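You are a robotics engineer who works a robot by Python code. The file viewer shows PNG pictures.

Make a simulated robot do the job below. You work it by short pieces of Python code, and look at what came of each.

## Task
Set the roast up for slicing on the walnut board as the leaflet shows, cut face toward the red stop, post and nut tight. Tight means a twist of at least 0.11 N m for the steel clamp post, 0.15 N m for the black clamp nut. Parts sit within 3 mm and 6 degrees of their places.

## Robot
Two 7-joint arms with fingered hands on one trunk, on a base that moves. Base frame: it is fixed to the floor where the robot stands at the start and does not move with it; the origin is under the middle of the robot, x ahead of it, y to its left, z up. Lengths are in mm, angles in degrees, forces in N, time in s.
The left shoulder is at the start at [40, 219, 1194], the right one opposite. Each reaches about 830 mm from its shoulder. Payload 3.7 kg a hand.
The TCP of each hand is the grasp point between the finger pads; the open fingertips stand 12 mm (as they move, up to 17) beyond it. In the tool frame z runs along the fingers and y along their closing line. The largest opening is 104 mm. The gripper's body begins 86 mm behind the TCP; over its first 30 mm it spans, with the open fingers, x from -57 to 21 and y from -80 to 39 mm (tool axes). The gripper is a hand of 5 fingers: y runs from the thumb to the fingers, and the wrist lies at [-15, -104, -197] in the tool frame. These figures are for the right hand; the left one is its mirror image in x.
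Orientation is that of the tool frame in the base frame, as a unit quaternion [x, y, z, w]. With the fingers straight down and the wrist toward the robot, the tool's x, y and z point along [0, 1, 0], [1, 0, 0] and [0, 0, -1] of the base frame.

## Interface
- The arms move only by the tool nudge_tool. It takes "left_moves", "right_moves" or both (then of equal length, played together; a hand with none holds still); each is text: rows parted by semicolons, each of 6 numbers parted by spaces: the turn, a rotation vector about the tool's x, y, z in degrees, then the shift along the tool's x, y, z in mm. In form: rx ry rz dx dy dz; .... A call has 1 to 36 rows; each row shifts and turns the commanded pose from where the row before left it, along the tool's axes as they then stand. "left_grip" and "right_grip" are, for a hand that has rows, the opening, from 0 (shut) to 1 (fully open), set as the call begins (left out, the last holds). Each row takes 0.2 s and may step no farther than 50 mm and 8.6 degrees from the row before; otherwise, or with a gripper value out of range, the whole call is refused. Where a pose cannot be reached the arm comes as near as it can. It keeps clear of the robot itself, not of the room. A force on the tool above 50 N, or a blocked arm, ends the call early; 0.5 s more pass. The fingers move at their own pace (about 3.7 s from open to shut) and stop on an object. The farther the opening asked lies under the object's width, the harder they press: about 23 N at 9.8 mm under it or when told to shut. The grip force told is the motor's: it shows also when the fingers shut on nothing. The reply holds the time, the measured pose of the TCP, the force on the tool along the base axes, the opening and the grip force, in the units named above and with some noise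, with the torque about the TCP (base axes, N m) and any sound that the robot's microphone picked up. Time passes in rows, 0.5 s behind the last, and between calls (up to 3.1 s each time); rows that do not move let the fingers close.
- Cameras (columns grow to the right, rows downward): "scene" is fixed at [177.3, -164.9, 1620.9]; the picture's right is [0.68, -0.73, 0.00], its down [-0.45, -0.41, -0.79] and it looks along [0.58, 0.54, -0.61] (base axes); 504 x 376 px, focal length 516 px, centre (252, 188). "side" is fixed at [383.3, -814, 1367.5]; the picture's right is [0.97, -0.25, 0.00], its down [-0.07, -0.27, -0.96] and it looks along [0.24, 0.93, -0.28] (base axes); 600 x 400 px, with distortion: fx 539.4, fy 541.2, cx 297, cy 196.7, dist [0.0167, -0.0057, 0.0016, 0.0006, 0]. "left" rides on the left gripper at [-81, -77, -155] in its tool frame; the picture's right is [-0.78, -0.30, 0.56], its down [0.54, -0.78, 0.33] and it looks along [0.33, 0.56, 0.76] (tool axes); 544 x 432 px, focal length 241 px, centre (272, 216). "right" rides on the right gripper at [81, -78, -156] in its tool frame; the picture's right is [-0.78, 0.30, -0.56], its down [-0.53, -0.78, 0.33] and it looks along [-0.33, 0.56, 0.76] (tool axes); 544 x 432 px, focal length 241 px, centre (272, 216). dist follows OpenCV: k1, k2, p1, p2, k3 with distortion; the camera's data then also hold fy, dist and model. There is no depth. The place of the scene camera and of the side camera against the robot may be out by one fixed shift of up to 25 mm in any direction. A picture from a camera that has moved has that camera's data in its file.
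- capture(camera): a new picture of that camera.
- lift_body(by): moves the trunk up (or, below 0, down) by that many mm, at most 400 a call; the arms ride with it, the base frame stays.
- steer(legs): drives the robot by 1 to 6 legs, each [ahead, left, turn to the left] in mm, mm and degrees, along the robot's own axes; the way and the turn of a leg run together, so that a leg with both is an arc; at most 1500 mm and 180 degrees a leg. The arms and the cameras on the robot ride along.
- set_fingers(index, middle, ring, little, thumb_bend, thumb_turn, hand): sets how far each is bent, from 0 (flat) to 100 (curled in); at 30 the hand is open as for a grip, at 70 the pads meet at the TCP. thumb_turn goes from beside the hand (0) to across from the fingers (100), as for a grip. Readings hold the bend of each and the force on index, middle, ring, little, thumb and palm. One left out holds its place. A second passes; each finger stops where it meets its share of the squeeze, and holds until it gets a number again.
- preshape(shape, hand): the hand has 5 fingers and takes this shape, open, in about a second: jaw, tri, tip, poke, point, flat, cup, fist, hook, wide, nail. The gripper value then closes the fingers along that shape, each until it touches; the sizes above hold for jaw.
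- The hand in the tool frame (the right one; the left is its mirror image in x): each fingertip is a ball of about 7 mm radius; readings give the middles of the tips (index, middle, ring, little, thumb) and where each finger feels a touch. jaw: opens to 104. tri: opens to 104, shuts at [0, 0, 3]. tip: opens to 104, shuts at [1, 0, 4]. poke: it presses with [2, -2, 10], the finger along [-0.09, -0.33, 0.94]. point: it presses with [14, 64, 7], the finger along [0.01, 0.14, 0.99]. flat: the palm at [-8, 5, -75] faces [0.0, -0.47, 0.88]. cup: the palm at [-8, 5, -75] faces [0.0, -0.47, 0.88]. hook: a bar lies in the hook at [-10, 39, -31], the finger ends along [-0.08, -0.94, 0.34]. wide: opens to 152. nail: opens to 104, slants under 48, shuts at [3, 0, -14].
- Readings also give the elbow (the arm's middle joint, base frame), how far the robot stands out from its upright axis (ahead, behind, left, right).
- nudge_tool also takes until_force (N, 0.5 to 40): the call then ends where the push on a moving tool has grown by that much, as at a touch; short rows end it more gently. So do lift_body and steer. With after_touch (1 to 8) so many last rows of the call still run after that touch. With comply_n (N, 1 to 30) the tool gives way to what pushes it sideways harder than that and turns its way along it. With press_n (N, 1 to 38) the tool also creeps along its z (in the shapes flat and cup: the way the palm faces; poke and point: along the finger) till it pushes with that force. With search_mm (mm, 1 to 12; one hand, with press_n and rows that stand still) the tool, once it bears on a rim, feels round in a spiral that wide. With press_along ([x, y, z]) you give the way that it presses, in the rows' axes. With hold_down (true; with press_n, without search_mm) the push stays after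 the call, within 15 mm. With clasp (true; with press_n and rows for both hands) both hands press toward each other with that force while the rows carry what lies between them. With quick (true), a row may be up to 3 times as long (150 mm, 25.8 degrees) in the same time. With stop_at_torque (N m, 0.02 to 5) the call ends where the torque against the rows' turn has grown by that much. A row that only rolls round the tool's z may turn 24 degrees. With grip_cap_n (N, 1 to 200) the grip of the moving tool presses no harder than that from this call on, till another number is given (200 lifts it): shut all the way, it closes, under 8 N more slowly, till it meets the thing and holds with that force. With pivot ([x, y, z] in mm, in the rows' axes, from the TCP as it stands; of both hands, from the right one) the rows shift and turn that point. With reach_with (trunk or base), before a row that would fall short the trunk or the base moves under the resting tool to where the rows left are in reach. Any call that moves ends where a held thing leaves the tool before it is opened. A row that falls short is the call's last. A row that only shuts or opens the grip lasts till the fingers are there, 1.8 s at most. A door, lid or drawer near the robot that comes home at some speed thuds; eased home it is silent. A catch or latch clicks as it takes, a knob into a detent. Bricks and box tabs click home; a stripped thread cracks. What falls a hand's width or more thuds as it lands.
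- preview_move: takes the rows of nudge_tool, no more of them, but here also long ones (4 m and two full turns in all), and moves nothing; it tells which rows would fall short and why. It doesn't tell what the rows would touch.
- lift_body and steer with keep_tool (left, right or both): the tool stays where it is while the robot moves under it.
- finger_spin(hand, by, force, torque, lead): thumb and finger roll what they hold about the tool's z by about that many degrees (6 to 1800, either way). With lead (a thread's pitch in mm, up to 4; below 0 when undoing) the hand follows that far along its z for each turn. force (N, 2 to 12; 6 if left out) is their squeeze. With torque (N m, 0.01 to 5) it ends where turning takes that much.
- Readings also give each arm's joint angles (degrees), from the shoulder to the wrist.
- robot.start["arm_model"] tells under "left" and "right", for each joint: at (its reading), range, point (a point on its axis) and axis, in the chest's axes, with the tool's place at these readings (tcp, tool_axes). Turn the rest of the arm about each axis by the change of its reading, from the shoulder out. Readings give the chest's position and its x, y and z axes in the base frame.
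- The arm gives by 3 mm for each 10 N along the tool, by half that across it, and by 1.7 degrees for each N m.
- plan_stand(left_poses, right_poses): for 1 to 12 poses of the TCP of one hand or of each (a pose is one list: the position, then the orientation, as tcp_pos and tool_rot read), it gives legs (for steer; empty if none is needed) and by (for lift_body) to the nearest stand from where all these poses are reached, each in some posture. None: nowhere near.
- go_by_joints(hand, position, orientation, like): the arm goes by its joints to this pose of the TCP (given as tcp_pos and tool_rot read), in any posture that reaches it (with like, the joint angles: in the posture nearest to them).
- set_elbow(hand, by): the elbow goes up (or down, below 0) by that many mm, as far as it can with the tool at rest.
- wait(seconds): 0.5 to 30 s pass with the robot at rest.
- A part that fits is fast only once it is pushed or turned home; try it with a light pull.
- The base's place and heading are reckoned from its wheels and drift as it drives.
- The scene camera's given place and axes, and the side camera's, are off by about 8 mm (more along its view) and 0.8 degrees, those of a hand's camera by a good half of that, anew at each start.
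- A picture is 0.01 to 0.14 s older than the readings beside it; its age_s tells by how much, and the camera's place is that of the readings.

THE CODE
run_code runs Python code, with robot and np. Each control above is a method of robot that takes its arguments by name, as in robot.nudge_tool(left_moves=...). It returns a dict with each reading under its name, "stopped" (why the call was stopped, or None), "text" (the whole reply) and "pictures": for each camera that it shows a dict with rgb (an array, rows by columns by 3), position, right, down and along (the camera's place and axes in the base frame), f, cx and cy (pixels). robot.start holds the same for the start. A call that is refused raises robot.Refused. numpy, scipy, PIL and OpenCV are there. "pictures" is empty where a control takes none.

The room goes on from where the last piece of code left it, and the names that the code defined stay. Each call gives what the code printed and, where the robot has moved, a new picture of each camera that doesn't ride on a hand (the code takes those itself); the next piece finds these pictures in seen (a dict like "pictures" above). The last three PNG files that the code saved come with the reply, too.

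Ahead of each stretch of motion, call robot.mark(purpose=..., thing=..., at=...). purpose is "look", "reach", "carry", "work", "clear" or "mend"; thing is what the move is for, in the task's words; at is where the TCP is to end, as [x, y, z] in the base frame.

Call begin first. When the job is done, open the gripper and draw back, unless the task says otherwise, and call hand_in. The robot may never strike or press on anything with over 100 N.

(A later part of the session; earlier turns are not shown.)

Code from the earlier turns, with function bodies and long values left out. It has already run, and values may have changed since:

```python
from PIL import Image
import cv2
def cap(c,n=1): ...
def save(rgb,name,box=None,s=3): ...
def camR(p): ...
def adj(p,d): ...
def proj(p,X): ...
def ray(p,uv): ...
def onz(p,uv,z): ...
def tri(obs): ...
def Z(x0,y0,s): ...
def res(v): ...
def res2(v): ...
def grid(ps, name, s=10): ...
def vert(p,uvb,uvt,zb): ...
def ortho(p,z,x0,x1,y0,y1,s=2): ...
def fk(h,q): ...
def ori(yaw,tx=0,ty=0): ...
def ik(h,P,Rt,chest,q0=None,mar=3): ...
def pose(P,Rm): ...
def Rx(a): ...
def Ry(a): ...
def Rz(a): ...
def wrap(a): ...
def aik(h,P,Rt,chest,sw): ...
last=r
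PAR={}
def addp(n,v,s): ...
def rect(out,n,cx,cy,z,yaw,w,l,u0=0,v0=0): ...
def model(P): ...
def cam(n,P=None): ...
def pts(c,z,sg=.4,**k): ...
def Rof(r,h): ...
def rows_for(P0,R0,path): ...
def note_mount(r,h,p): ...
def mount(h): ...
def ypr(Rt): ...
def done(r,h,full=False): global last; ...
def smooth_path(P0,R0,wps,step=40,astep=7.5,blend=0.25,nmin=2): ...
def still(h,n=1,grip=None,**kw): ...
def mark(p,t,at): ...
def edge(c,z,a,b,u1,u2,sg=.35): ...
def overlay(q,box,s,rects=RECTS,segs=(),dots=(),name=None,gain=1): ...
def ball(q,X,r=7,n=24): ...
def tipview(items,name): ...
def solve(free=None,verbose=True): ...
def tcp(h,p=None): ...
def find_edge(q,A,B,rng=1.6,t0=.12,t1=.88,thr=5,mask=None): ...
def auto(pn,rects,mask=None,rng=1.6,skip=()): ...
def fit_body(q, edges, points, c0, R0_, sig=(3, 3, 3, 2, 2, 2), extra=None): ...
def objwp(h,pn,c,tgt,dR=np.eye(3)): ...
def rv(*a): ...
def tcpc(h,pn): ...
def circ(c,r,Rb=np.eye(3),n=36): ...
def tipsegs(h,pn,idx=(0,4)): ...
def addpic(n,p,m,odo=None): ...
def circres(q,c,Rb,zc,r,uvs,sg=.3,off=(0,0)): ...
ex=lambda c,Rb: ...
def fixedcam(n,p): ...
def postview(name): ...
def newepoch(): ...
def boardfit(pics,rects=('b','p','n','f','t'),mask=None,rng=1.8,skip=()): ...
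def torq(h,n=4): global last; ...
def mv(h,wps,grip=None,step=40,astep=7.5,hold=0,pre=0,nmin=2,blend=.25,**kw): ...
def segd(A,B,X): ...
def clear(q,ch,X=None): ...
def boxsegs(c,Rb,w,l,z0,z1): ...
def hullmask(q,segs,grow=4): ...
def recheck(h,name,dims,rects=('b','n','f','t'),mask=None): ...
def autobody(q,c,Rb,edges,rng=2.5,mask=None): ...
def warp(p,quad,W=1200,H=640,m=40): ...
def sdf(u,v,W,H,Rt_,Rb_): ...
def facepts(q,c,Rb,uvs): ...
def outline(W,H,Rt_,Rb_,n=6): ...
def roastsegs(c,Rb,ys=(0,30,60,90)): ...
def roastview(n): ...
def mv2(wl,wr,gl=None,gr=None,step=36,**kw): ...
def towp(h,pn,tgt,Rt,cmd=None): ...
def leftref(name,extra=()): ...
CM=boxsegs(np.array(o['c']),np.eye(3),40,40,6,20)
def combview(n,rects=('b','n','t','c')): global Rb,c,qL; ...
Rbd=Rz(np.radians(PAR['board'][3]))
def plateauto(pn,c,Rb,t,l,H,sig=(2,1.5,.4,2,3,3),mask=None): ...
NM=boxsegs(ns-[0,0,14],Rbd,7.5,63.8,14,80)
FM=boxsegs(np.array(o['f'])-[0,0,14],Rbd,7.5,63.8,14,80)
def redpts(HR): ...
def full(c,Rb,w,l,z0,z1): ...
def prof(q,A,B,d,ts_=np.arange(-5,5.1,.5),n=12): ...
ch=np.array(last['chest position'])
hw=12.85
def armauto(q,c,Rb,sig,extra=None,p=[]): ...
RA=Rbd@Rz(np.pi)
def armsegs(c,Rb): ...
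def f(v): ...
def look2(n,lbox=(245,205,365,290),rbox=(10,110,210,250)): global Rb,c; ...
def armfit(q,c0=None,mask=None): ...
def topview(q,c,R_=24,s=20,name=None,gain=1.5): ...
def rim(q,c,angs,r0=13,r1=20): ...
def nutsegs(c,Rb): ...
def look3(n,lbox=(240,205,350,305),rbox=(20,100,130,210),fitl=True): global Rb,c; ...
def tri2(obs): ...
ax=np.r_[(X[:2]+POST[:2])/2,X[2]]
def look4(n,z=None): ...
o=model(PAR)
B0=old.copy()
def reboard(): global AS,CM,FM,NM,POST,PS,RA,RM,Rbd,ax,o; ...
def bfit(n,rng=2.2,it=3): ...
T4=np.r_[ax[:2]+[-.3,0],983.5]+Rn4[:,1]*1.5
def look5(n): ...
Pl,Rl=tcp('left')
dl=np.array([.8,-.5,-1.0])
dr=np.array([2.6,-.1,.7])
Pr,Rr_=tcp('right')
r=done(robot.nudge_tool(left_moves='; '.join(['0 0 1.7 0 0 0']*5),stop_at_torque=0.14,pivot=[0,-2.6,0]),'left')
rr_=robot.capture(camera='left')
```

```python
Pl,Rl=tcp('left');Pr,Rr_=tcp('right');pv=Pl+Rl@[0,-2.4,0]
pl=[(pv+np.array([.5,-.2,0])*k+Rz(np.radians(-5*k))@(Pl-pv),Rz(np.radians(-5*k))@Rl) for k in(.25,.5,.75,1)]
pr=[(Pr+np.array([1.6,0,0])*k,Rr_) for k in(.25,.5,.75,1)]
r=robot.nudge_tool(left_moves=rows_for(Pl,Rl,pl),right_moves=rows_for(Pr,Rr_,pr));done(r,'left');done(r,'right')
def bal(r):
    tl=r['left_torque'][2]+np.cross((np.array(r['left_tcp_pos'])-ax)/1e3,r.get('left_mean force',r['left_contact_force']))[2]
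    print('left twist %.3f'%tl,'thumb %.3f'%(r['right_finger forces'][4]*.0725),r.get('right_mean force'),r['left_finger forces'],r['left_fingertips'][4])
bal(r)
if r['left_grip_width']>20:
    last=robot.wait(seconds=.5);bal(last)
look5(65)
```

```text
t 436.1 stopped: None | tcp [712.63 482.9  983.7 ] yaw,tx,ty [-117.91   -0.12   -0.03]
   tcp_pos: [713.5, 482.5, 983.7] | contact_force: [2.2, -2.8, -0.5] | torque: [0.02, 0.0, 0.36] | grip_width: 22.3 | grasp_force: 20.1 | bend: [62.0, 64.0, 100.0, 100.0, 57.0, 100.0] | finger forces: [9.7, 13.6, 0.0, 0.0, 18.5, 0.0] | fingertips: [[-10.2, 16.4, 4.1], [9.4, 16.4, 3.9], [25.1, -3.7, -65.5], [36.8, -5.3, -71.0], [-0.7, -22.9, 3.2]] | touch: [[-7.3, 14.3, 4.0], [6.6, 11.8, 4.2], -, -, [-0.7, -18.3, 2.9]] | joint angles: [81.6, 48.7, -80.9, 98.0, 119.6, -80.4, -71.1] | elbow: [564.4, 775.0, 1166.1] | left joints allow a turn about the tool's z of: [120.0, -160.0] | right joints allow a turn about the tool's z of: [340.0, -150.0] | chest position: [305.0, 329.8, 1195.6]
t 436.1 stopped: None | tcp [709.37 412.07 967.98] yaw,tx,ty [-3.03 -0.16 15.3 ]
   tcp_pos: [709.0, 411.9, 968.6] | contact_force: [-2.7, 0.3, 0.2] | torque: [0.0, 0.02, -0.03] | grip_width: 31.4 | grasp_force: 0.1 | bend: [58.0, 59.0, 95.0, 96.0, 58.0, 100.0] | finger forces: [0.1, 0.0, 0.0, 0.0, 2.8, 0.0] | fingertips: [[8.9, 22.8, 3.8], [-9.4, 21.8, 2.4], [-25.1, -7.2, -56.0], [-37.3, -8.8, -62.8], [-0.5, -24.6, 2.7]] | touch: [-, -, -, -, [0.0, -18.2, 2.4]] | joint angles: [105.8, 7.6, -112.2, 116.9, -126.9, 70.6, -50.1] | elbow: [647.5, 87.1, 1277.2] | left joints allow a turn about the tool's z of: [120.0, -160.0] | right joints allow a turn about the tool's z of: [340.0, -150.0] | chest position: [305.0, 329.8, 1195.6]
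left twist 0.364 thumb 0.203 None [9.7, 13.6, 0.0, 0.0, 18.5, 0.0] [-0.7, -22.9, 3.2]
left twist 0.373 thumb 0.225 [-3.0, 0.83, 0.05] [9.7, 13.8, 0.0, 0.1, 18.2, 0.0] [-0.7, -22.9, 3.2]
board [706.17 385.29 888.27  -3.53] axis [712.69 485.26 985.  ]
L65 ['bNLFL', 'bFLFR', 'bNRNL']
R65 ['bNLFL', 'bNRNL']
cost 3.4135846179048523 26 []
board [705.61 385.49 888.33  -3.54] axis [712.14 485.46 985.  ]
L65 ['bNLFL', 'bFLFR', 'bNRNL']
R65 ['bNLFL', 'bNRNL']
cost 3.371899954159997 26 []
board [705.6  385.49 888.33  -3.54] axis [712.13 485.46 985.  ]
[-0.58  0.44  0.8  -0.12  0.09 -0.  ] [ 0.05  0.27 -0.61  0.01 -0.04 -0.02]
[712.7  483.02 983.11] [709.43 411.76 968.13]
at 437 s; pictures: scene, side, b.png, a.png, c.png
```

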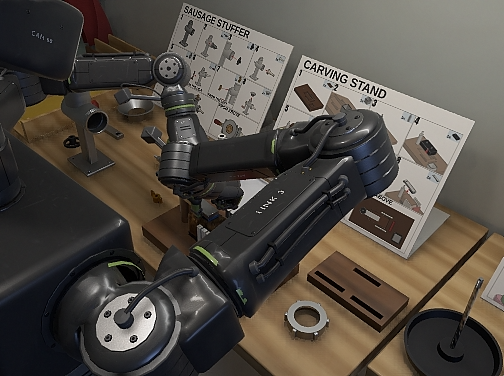

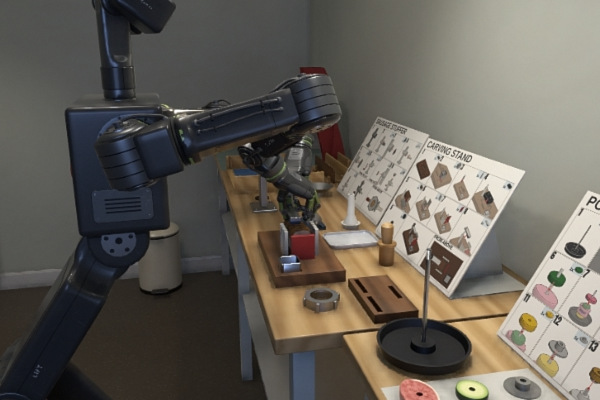

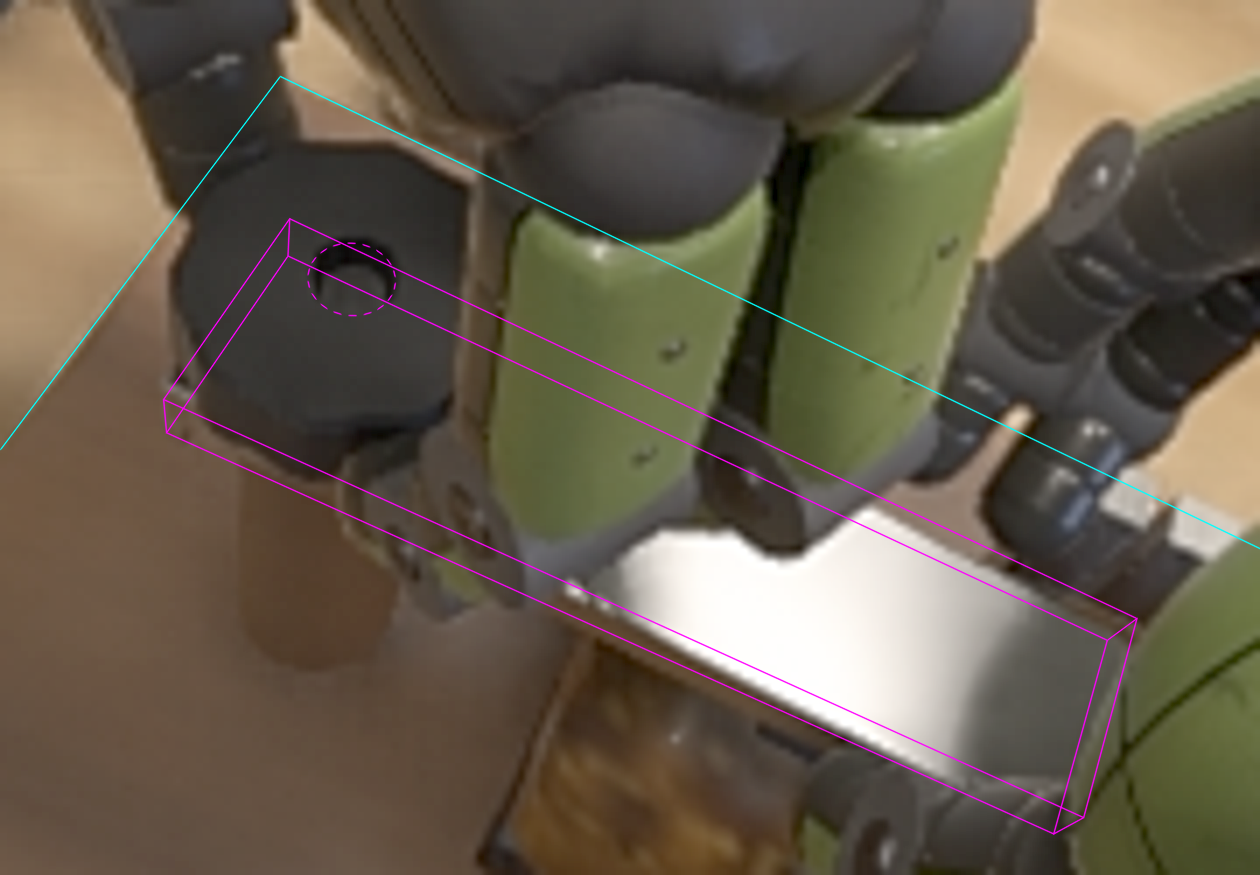

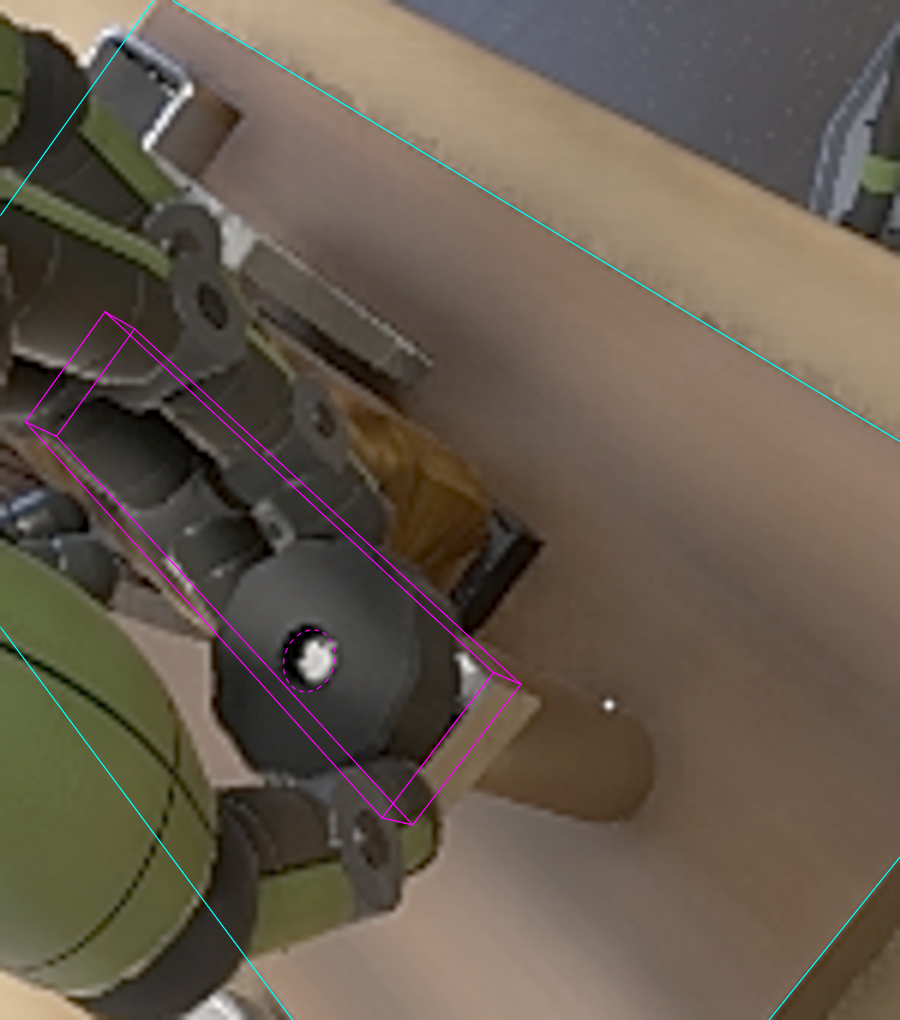

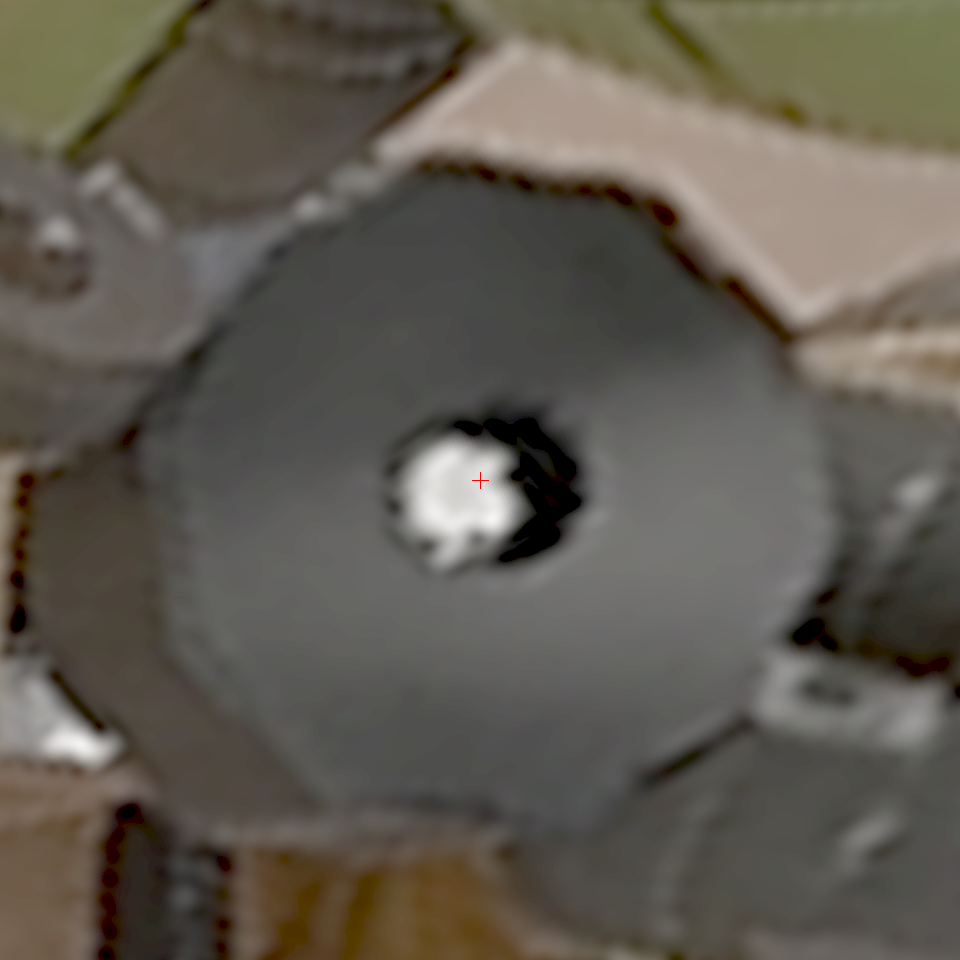

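```python
BY={58:-.14,60:-3.61,61:-3.53,62:-3.52,63:-3.49,64:-3.53,65:-3.54}
AX={58:[697.75,483.9],60:[712.02,485.3],61:[712.39,485.55],62:[712.12,484.9],63:[712.69,485.11],64:[712.69,485.26],65:[712.13,485.46]}
def tv2(q,c,yaw,R_=22,s=7,gain=2.0):
    g=np.arange(-R_,R_,1/s);D=np.stack([-g[:,None]+0*g[None],-g[None]+0*g[:,None],0*g[:,None]+0*g[None]],-1).reshape(-1,3)@Rz(np.radians(yaw)).T
    uv=(proj(q,D+c)-.5).reshape(len(g),len(g),2).astype(np.float32)
    im=cv2.remap(q['rgb'],uv[...,0],uv[...,1],cv2.INTER_CUBIC);return (255*(im/255.)**(1/gain)).astype(np.uint8)
def nutang(n,a0=-5,a1=60,z=985.2):
    c=np.r_[AX[n],z];out=[]
    for nm,(a0,a1) in (('R',(-30,35)),('L',(-50,15))):
        angs=np.arange(a0,a1,1.5)+BY[n];rr=rim(cam(nm+str(n)),c,angs,13.5,19.5);a=np.radians(angs-BY[n])
        A=np.c_[a*0+1,a,np.cos(10*a),np.sin(10*a)];x,*_=np.linalg.lstsq(A,rr,rcond=None);out+=[np.degrees(np.arctan2(x[3],x[2]))/10%36,np.hypot(x[2],x[3]),np.std(A@x-rr)]
    return np.round(out,2)
def armang(n,y0=45,y1=70):
    q=cam('R%d'%n);Rb=Rz(np.radians(BY[n]));c=np.r_[AX[n],967.4]
    p=prof(q,c+Rb@[-hw,-y0,0],c+Rb@[-hw,-y1,0],Rb@[1,0,0],np.arange(-6,4,.1));g=np.gradient(p[:,3]);i=g.argmax();w=g[max(0,i-8):i+9];x=(p[max(0,i-8):i+9,0]*w).sum()/w.sum()
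    return round(x,2),round(np.degrees(x/((y0+y1)/2)),2)
ims=[]
for n in BY:
    print(n,nutang(n),armang(n));ims.append(tv2(cam('R%d'%n),np.r_[AX[n],985.2],BY[n]))
ims.append(ims[0]*0)
Image.fromarray(np.vstack([np.hstack(ims[:4]),np.hstack(ims[4:])])).save('a.png')
```

```text
58 [19.77  0.58  1.05 20.2   0.4   0.09] (np.float64(1.6), np.float64(1.59))
60 [ 4.16  1.11  0.93 23.97  1.41  1.13] (np.float64(-5.04), np.float64(-5.03))
61 [22.63  0.32  0.5  14.71  0.44  0.14] (np.float64(-1.46), np.float64(-1.45))
62 [17.66  0.56  0.24 16.05  0.6   0.17] (np.float64(0.55), np.float64(0.55))
63 [18.06  0.41  0.29 14.62  0.6   0.11] (np.float64(-0.23), np.float64(-0.23))
64 [14.78  0.44  0.24 13.37  0.41  0.1 ] (np.float64(-2.47), np.float64(-2.46))
65 [20.86  0.4   0.47  9.85  0.39  0.12] (np.float64(-2.05), np.float64(-2.05))
at 437 s; pictures: a.png
```

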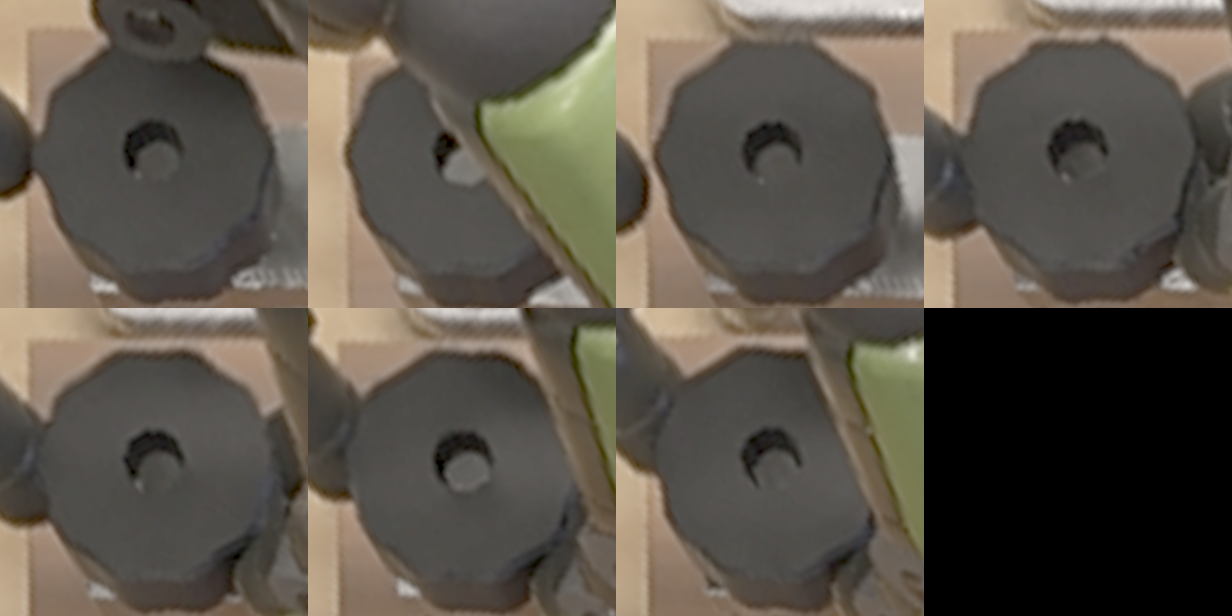

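```python
Pl,Rl=tcp('left');PLend=np.array([700,590,1070.])
mark('clear','black clamp nut',PLend)
Ru=Rz(np.radians(8))@Rl
pl=[(Pl,Rz(np.radians(4))@Rl),(Pl+[0,0,.3],Rz(np.radians(7))@Rl),(Pl+[0,.5,1],Ru),(Pl+[0,1,4],Ru)]
pl+=smooth_path(pl[-1][0],Ru,[(Pl+[0,2,38],Rz(np.radians(5))@Ru),(PLend,ori(-75))],20,7.5,.25,2)
t=robot.preview_move(left_moves=rows_for(Pl,Rl,pl))['text'];print(t)
print(np.min([clear(min(aik('left',p,R_,ch,85),key=lambda x:x[0][5])[0],ch)[0] for p,R_ in pl],0))
r=done(robot.nudge_tool(left_moves=rows_for(Pl,Rl,pl),left_grip=46/104),'left');done(r,'right')
addpic('L66',cap('left',6),'mL');addpic('R66',cap('right',6),'mR');PAR['board'][2]=888.0;bfit(66,it=2)
BY[66]=PAR['board'][3];AX[66]=list(ax[:2]);print(armang(66,25,40),armang(66,50,68),nutang(66))
overlay(cam('R66'),(140,170,320,295),7,rects=('b',),segs=armsegs(np.r_[ax[:2],967],RA)[:12]+circ(ax,4.2),name='b.png',gain=1.5)
overlay(cam('L66'),(0,0,544,432),2.2,rects=('b',),name='a.png',gain=1.4)
```

```text
every row is in reach
left fingertips at the last pose, as now bent (base frame): [[694.0, 571.0, 1066.0], [712.0, 577.0, 1066.0], [723.0, 600.0, 1135.0], [734.0, 605.0, 1141.0], [693.0, 612.0, 1067.0]]
[162.21 144.53 144.79 192.7 ]
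t 439.6 stopped: None | tcp [ 698.47  590.02 1069.45] yaw,tx,ty [-75.83  -0.1    0.25]
   tcp_pos: [698.5, 590.0, 1068.5] | contact_force: [-0.5, -0.7, 0.0] | torque: [0.04, -0.03, -0.06] | grip_width: 46.3 | grasp_force: 0.1 | bend: [52.0, 52.0, 95.0, 96.0, 52.0, 100.0] | finger forces: [0.1, 0.1, 0.0, 0.0, 0.0, 0.0] | fingertips: [[-9.0, 29.9, 4.4], [8.4, 30.6, 3.9], [25.1, -7.4, -55.3], [36.0, -8.0, -62.3], [-0.8, -30.8, 3.2]] | joint angles: [88.5, 74.5, -75.0, 111.1, 117.6, -73.5, -39.7] | elbow: [444.7, 846.6, 1202.0] | left joints allow a turn about the tool's z of: [150.0, -200.0] | chest position: [304.6, 332.3, 1199.8]
t 439.6 stopped: None | tcp [710.55 411.42 967.64] yaw,tx,ty [-3.17 -0.13 15.17]
   tcp_pos: [710.6, 411.3, 967.6] | contact_force: [-1.4, -0.9, -0.5] | torque: [0.02, 0.02, 0.0] | grip_width: 31.5 | grasp_force: 0.0 | bend: [58.0, 59.0, 95.0, 96.0, 58.0, 100.0] | finger forces: [0.1, 0.1, 0.0, 0.1, 1.3, 0.0] | fingertips: [[8.9, 22.8, 3.8], [-9.4, 21.8, 2.4], [-25.1, -7.2, -56.0], [-37.3, -8.8, -62.8], [-0.7, -22.2, 2.8]] | touch: [-, -, -, -, [0.8, -16.1, 3.2]] | joint angles: [105.4, 7.6, -112.7, 116.7, -127.7, 70.4, -49.9] | elbow: [647.6, 87.5, 1275.1] | left joints allow a turn about the tool's z of: [150.0, -200.0] | chest position: [304.6, 332.3, 1199.8]
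board [705.6  385.49 888.    -3.54] axis [712.13 485.46 985.  ]
L66 ['bNLFL', 'bNRNL']
R66 ['bNLFL', 'bFLFR', 'bNRNL']
cost 0.9382719699732819 26 []
board [705.73 385.16 887.99  -3.56] axis [712.29 485.13 985.  ]
L66 ['bNLFL', 'bNRNL']
R66 ['bNLFL', 'bFLFR', 'bNRNL']
cost 0.9120269895957915 26 []
board [705.73 385.17 887.99  -3.56] axis [712.28 485.14 985.  ]
[ 0.53  0.    0.9  -0.13 -0.12  0.  ] [ 0.04 -0.04 -0.06 -0.09 -0.   -0.03]
(np.float64(0.15), np.float64(0.26)) (np.float64(-0.17), np.float64(-0.16)) [13.1   1.29  1.06 15.36  0.33  0.09]
at 440 s; pictures: scene, side, b.png, a.png
```

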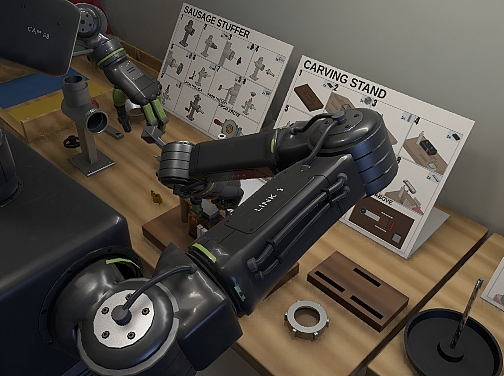

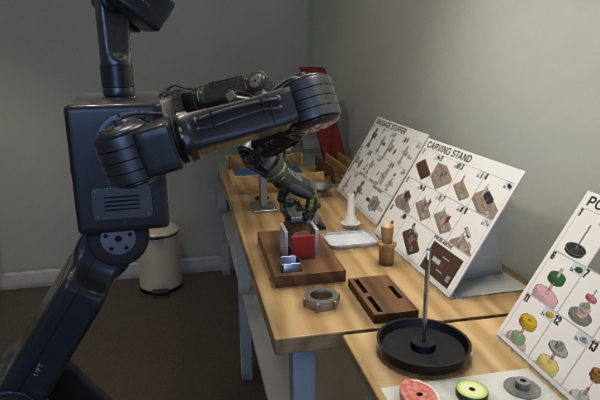

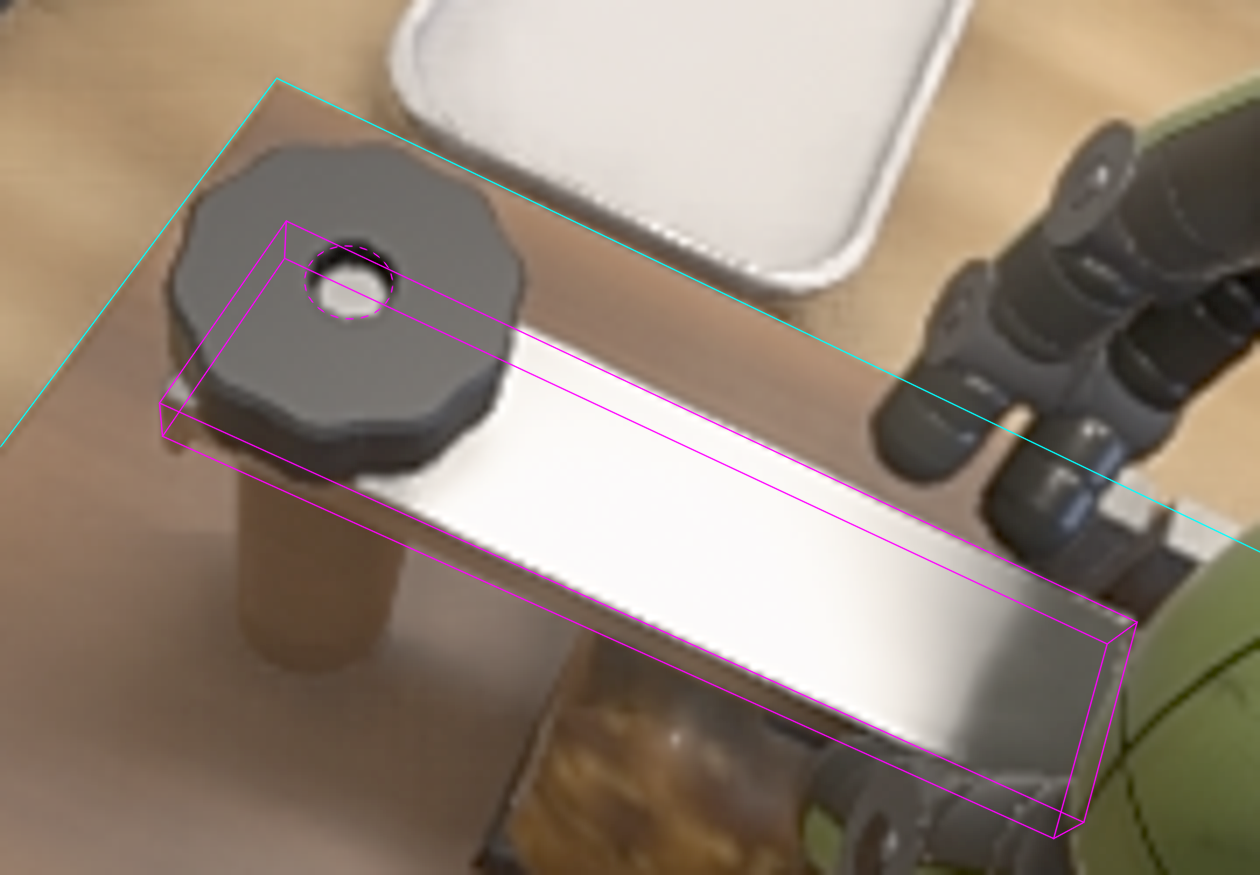

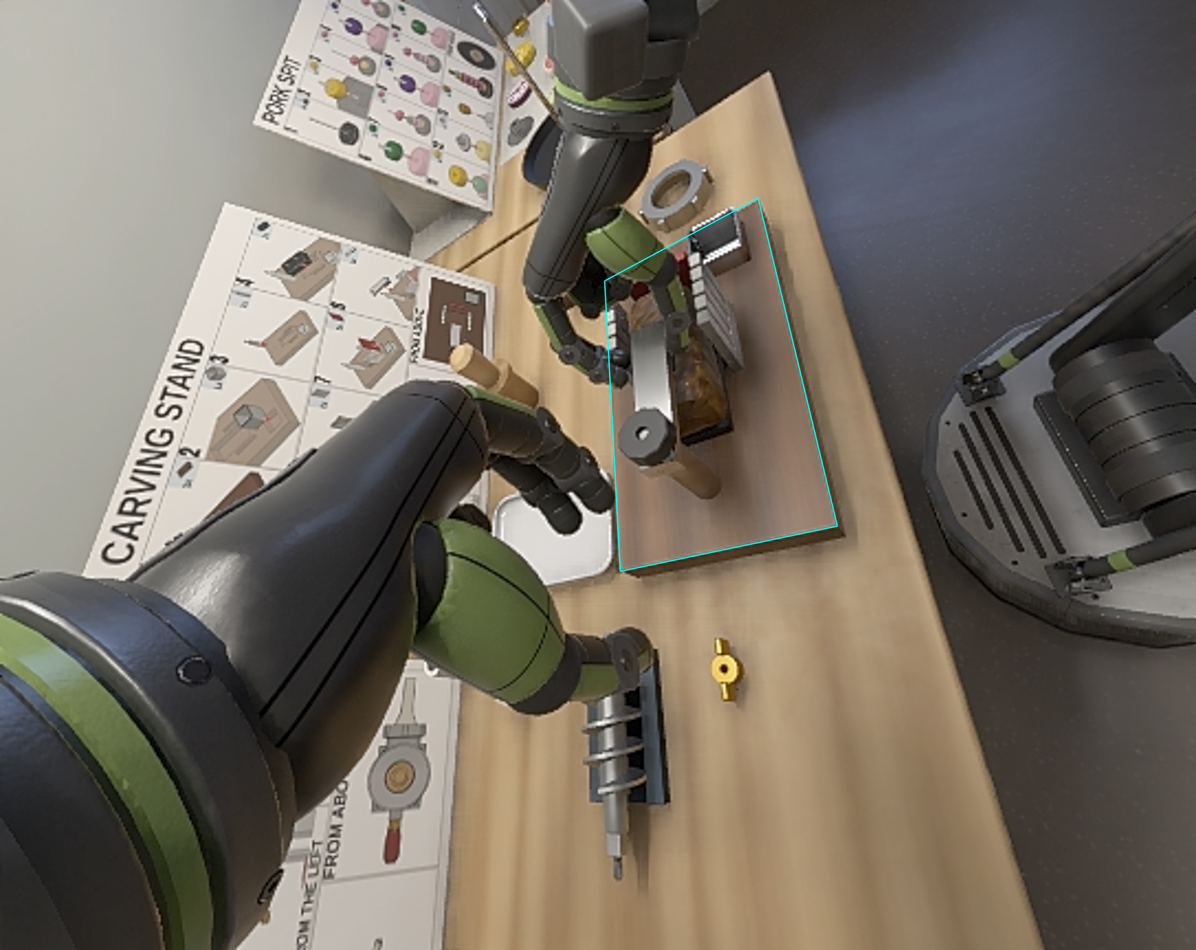

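```python
Pr,Rr_=tcp('right');PRend=np.array([705,300,1030.])
mark('clear','clamp arm',PRend)
pr=[(Pr+[-1.8,0,1],Rr_),(Pr+[-2.5,0,7],Rr_)];pr+=smooth_path(pr[-1][0],Rr_,[(Pr+[-2.5,-2,45],Rr_),(PRend,ori(-10,0,10))],20,7.5,.25,2)
t=robot.preview_move(right_moves=rows_for(Pr,Rr_,pr))['text'];print(t)
if t.startswith('every row'):
    r=done(robot.nudge_tool(right_moves=rows_for(Pr,Rr_,pr),right_grip=37/104),'right')
addpic('L67',cap('left',8),'mL');addpic('R67',cap('right',8),'mR');bfit(67,it=2)
cArm,RArm=armfit(cam('R67'),mask=[hullmask(cam('R67'),nutsegs(ax,np.eye(3)),1)])
TM=boxsegs(np.array(o['t']),Rbd,55.4,7.5,0,59)
ALL=list(FM)+list(NM)+list(CM)+list(TM)+armsegs(np.r_[ax[:2],967],RA)[:8]+circ(ax,4.2)
overlay(cam('R67'),(50,130,330,390),4.5,rects=('b',),segs=ALL,name='a.png',gain=1.4)
overlay(cam('R67'),(50,130,330,390),4.5,rects=(),name='b.png',gain=1.4)
overlay(cam('L67'),(265,85,385,265),6.5,rects=('b','p'),name='c.png',gain=1.5)
```

```text
every row is in reach
right fingertips at the last pose, as now bent (base frame): [[730.0, 306.0, 1028.0], [726.0, 289.0, 1026.0], [693.0, 268.0, 1081.0], [689.0, 256.0, 1085.0], [683.0, 305.0, 1027.0]]
t 442.3 stopped: None | tcp [ 706.66  299.95 1029.39] yaw,tx,ty [-9.79  0.28 10.12]
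   tcp_pos: [706.2, 300.4, 1029.0] | contact_force: [0.0, 0.0, 0.2] | torque: [-0.01, 0.01, -0.03] | grip_width: 36.6 | grasp_force: 0.1 | bend: [55.0, 56.0, 95.0, 96.0, 56.0, 100.0] | finger forces: [0.0, 0.1, 0.0, 0.1, 0.0, 0.0] | fingertips: [[8.4, 25.6, 3.9], [-9.5, 25.1, 3.8], [-25.1, -7.2, -56.0], [-37.3, -8.8, -62.8], [0.6, -25.8, 4.0]] | joint angles: [116.7, 24.9, -111.0, 129.4, -115.6, 75.3, -56.7] | elbow: [607.5, -7.0, 1325.5] | right joints allow a turn about the tool's z of: [280.0, -60.0] | chest position: [303.9, 330.4, 1199.9]
board [705.73 385.17 887.99  -3.56] axis [712.28 485.14 985.  ]
L67 ['bNLFL', 'bFRNR', 'bNRNL']
R67 ['bFLFR', 'bFRNR', 'bNRNL']
cost 2.5237975343527377 28 []
board [705.75 384.33 887.97  -3.54] axis [712.27 484.3  985.  ]
L67 ['bNLFL', 'bFLFR', 'bFRNR', 'bNRNL']
R67 ['bFLFR', 'bFRNR', 'bNRNL']
cost 3.522568400898098 30 []
board [705.76 384.37 887.98  -3.55] axis [712.29 484.34 985.  ]
[ 0.12  0.32  0.81  0.04 -0.08 -0.05] [-0.31  0.44 -0.14 -0.11 -0.15  0.03]
miss (12.85, -13.7, 0) (0, -13.7, 0)
fit [712.93 484.91 967.18] rot [  0.03   0.14 175.67] sd [0.28 0.22 0.48 0.57 0.39 0.33] res [-0.83  0.27 -0.09  0.03 -0.29 -0.13  1.2   0.6   0.36 -0.15  0.05 -0.26]
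miss (12.85, -13.7, 0) (0, -13.7, 0)
fit [712.95 484.91 967.19] rot [  0.03   0.16 175.64] sd [0.28 0.22 0.48 0.57 0.39 0.32] res [-0.87  0.26 -0.02 -0.02 -0.38 -0.03  1.25  0.6   0.37 -0.17  0.06 -0.27]
miss (12.85, -13.7, 0) (0, -13.7, 0)
fit [712.95 484.91 967.18] rot [  0.03   0.15 175.64] sd [0.28 0.22 0.48 0.57 0.39 0.32] res [-0.86  0.25 -0.02 -0.   -0.37 -0.04  1.25  0.6   0.37 -0.17  0.06 -0.27]
arm [712.95 484.91 967.18] [-0.1   0.03 -0.81]
at 442 s; pictures: scene, side, a.png, b.png, c.png
```

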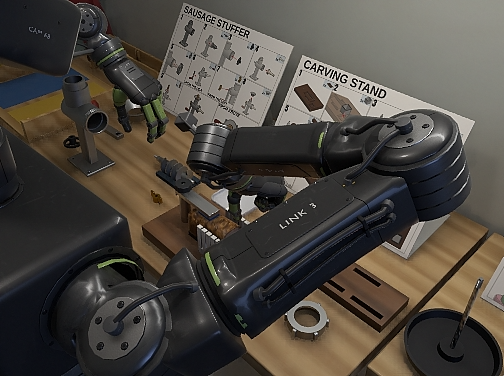

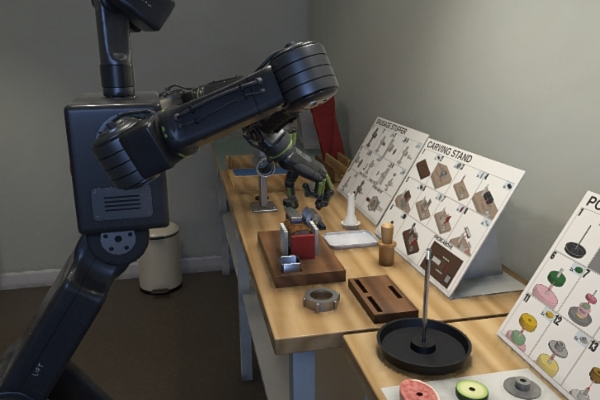

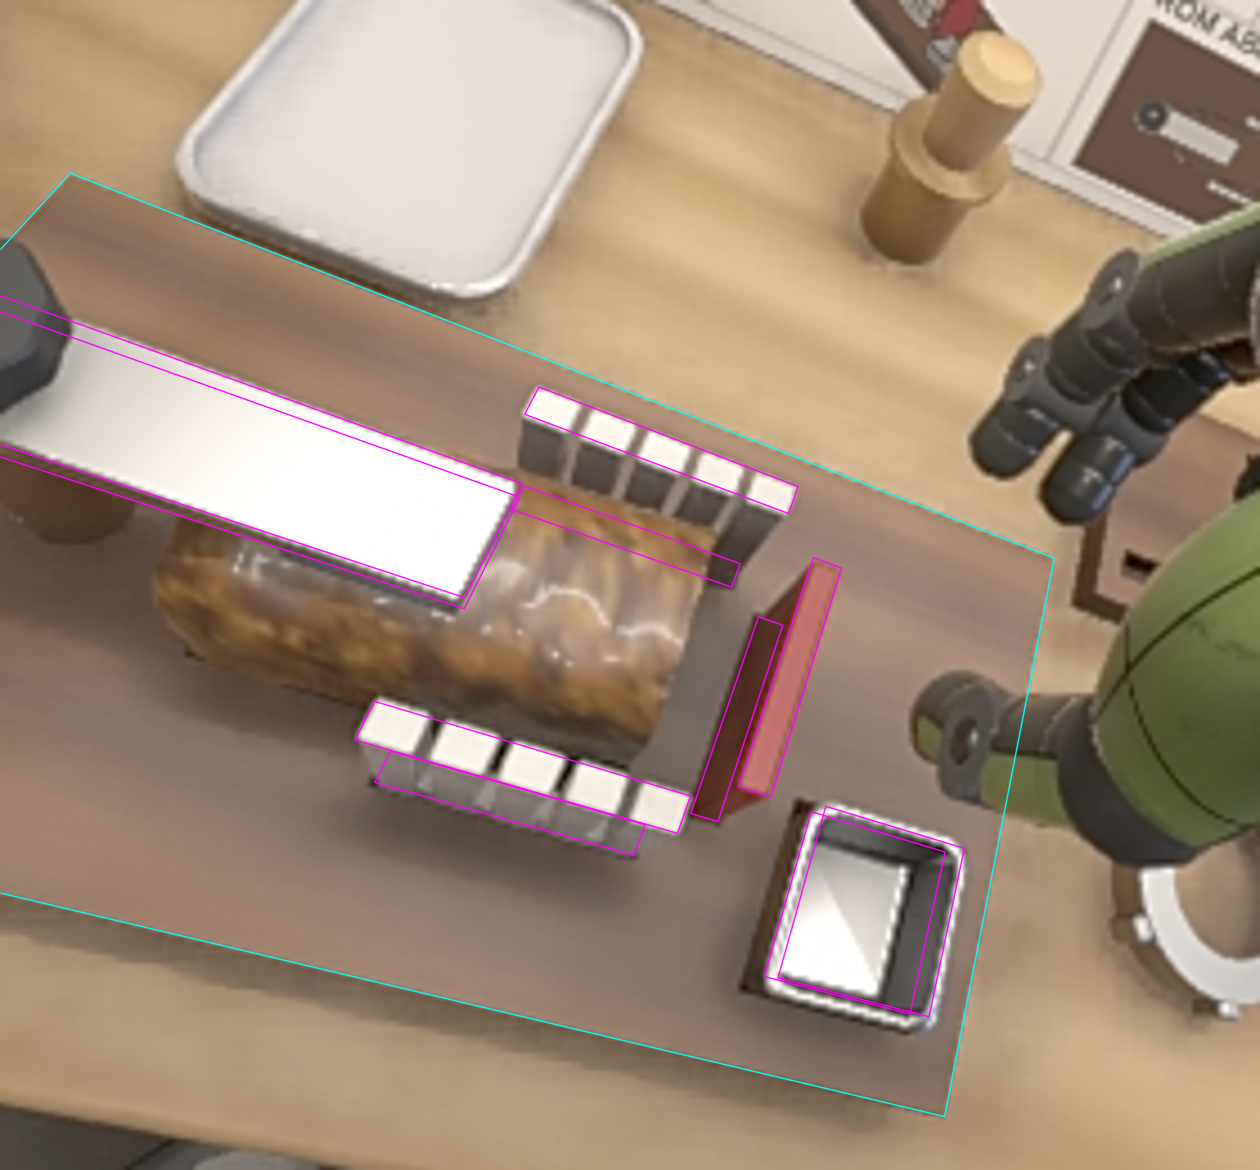

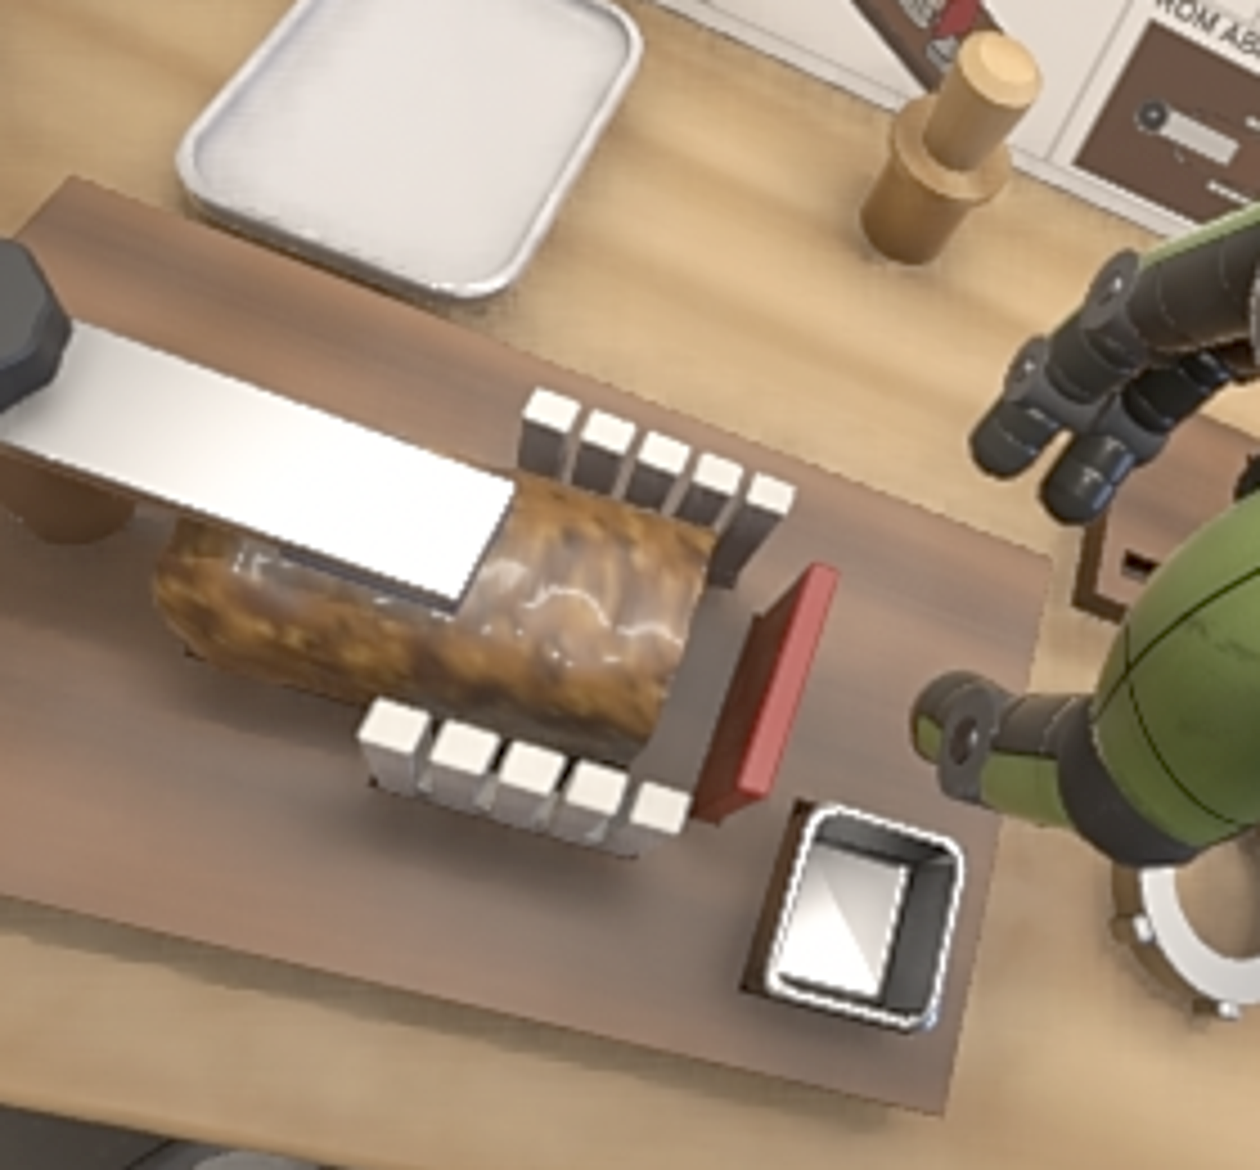

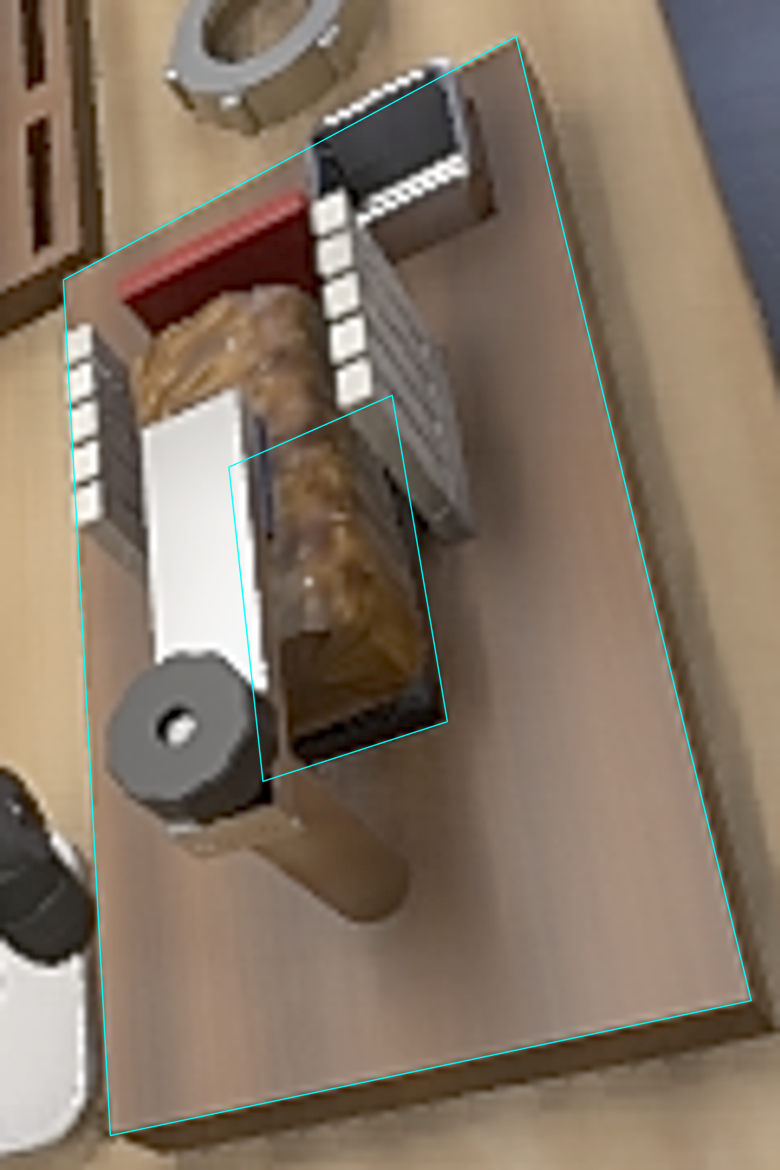

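```python
def btop(q,b,z,s=3.6):
    c=np.r_[b[:2],z]+Rz(np.radians(b[3]))@[0,20,0];im=tv2(q,c,b[3],R_=110,s=s*1.5,gain=1.4);n=im.shape[0];im=im[int(n*.27):int(n*.73)].copy()
    for y in (-62,-40,40,60):cv2.line(im,(int(n/2-y*s*1.5),0),(int(n/2-y*s*1.5),n),(0,255,255),1)
    for x in (-28,0,28):cv2.line(im,(0,int(im.shape[0]/2-x*s*1.5)),(n,int(im.shape[0]/2-x*s*1.5)),(0,255,255),1)
    return im
Image.fromarray(np.vstack([btop(cam('R43'),B0,930),btop(cam('R67'),PAR['board'],930)])).save('a.png')
pD=fixedcam('D',cap('side',8));overlay(pD,(250,190,350,295),10,rects=(),name='b.png',gain=1.5)
overlay(cam('R57'),(270,60,490,230),5.5,rects=(),name='c.png',gain=1)
```

```text
at 442 s; pictures: a.png, b.png, c.png
```

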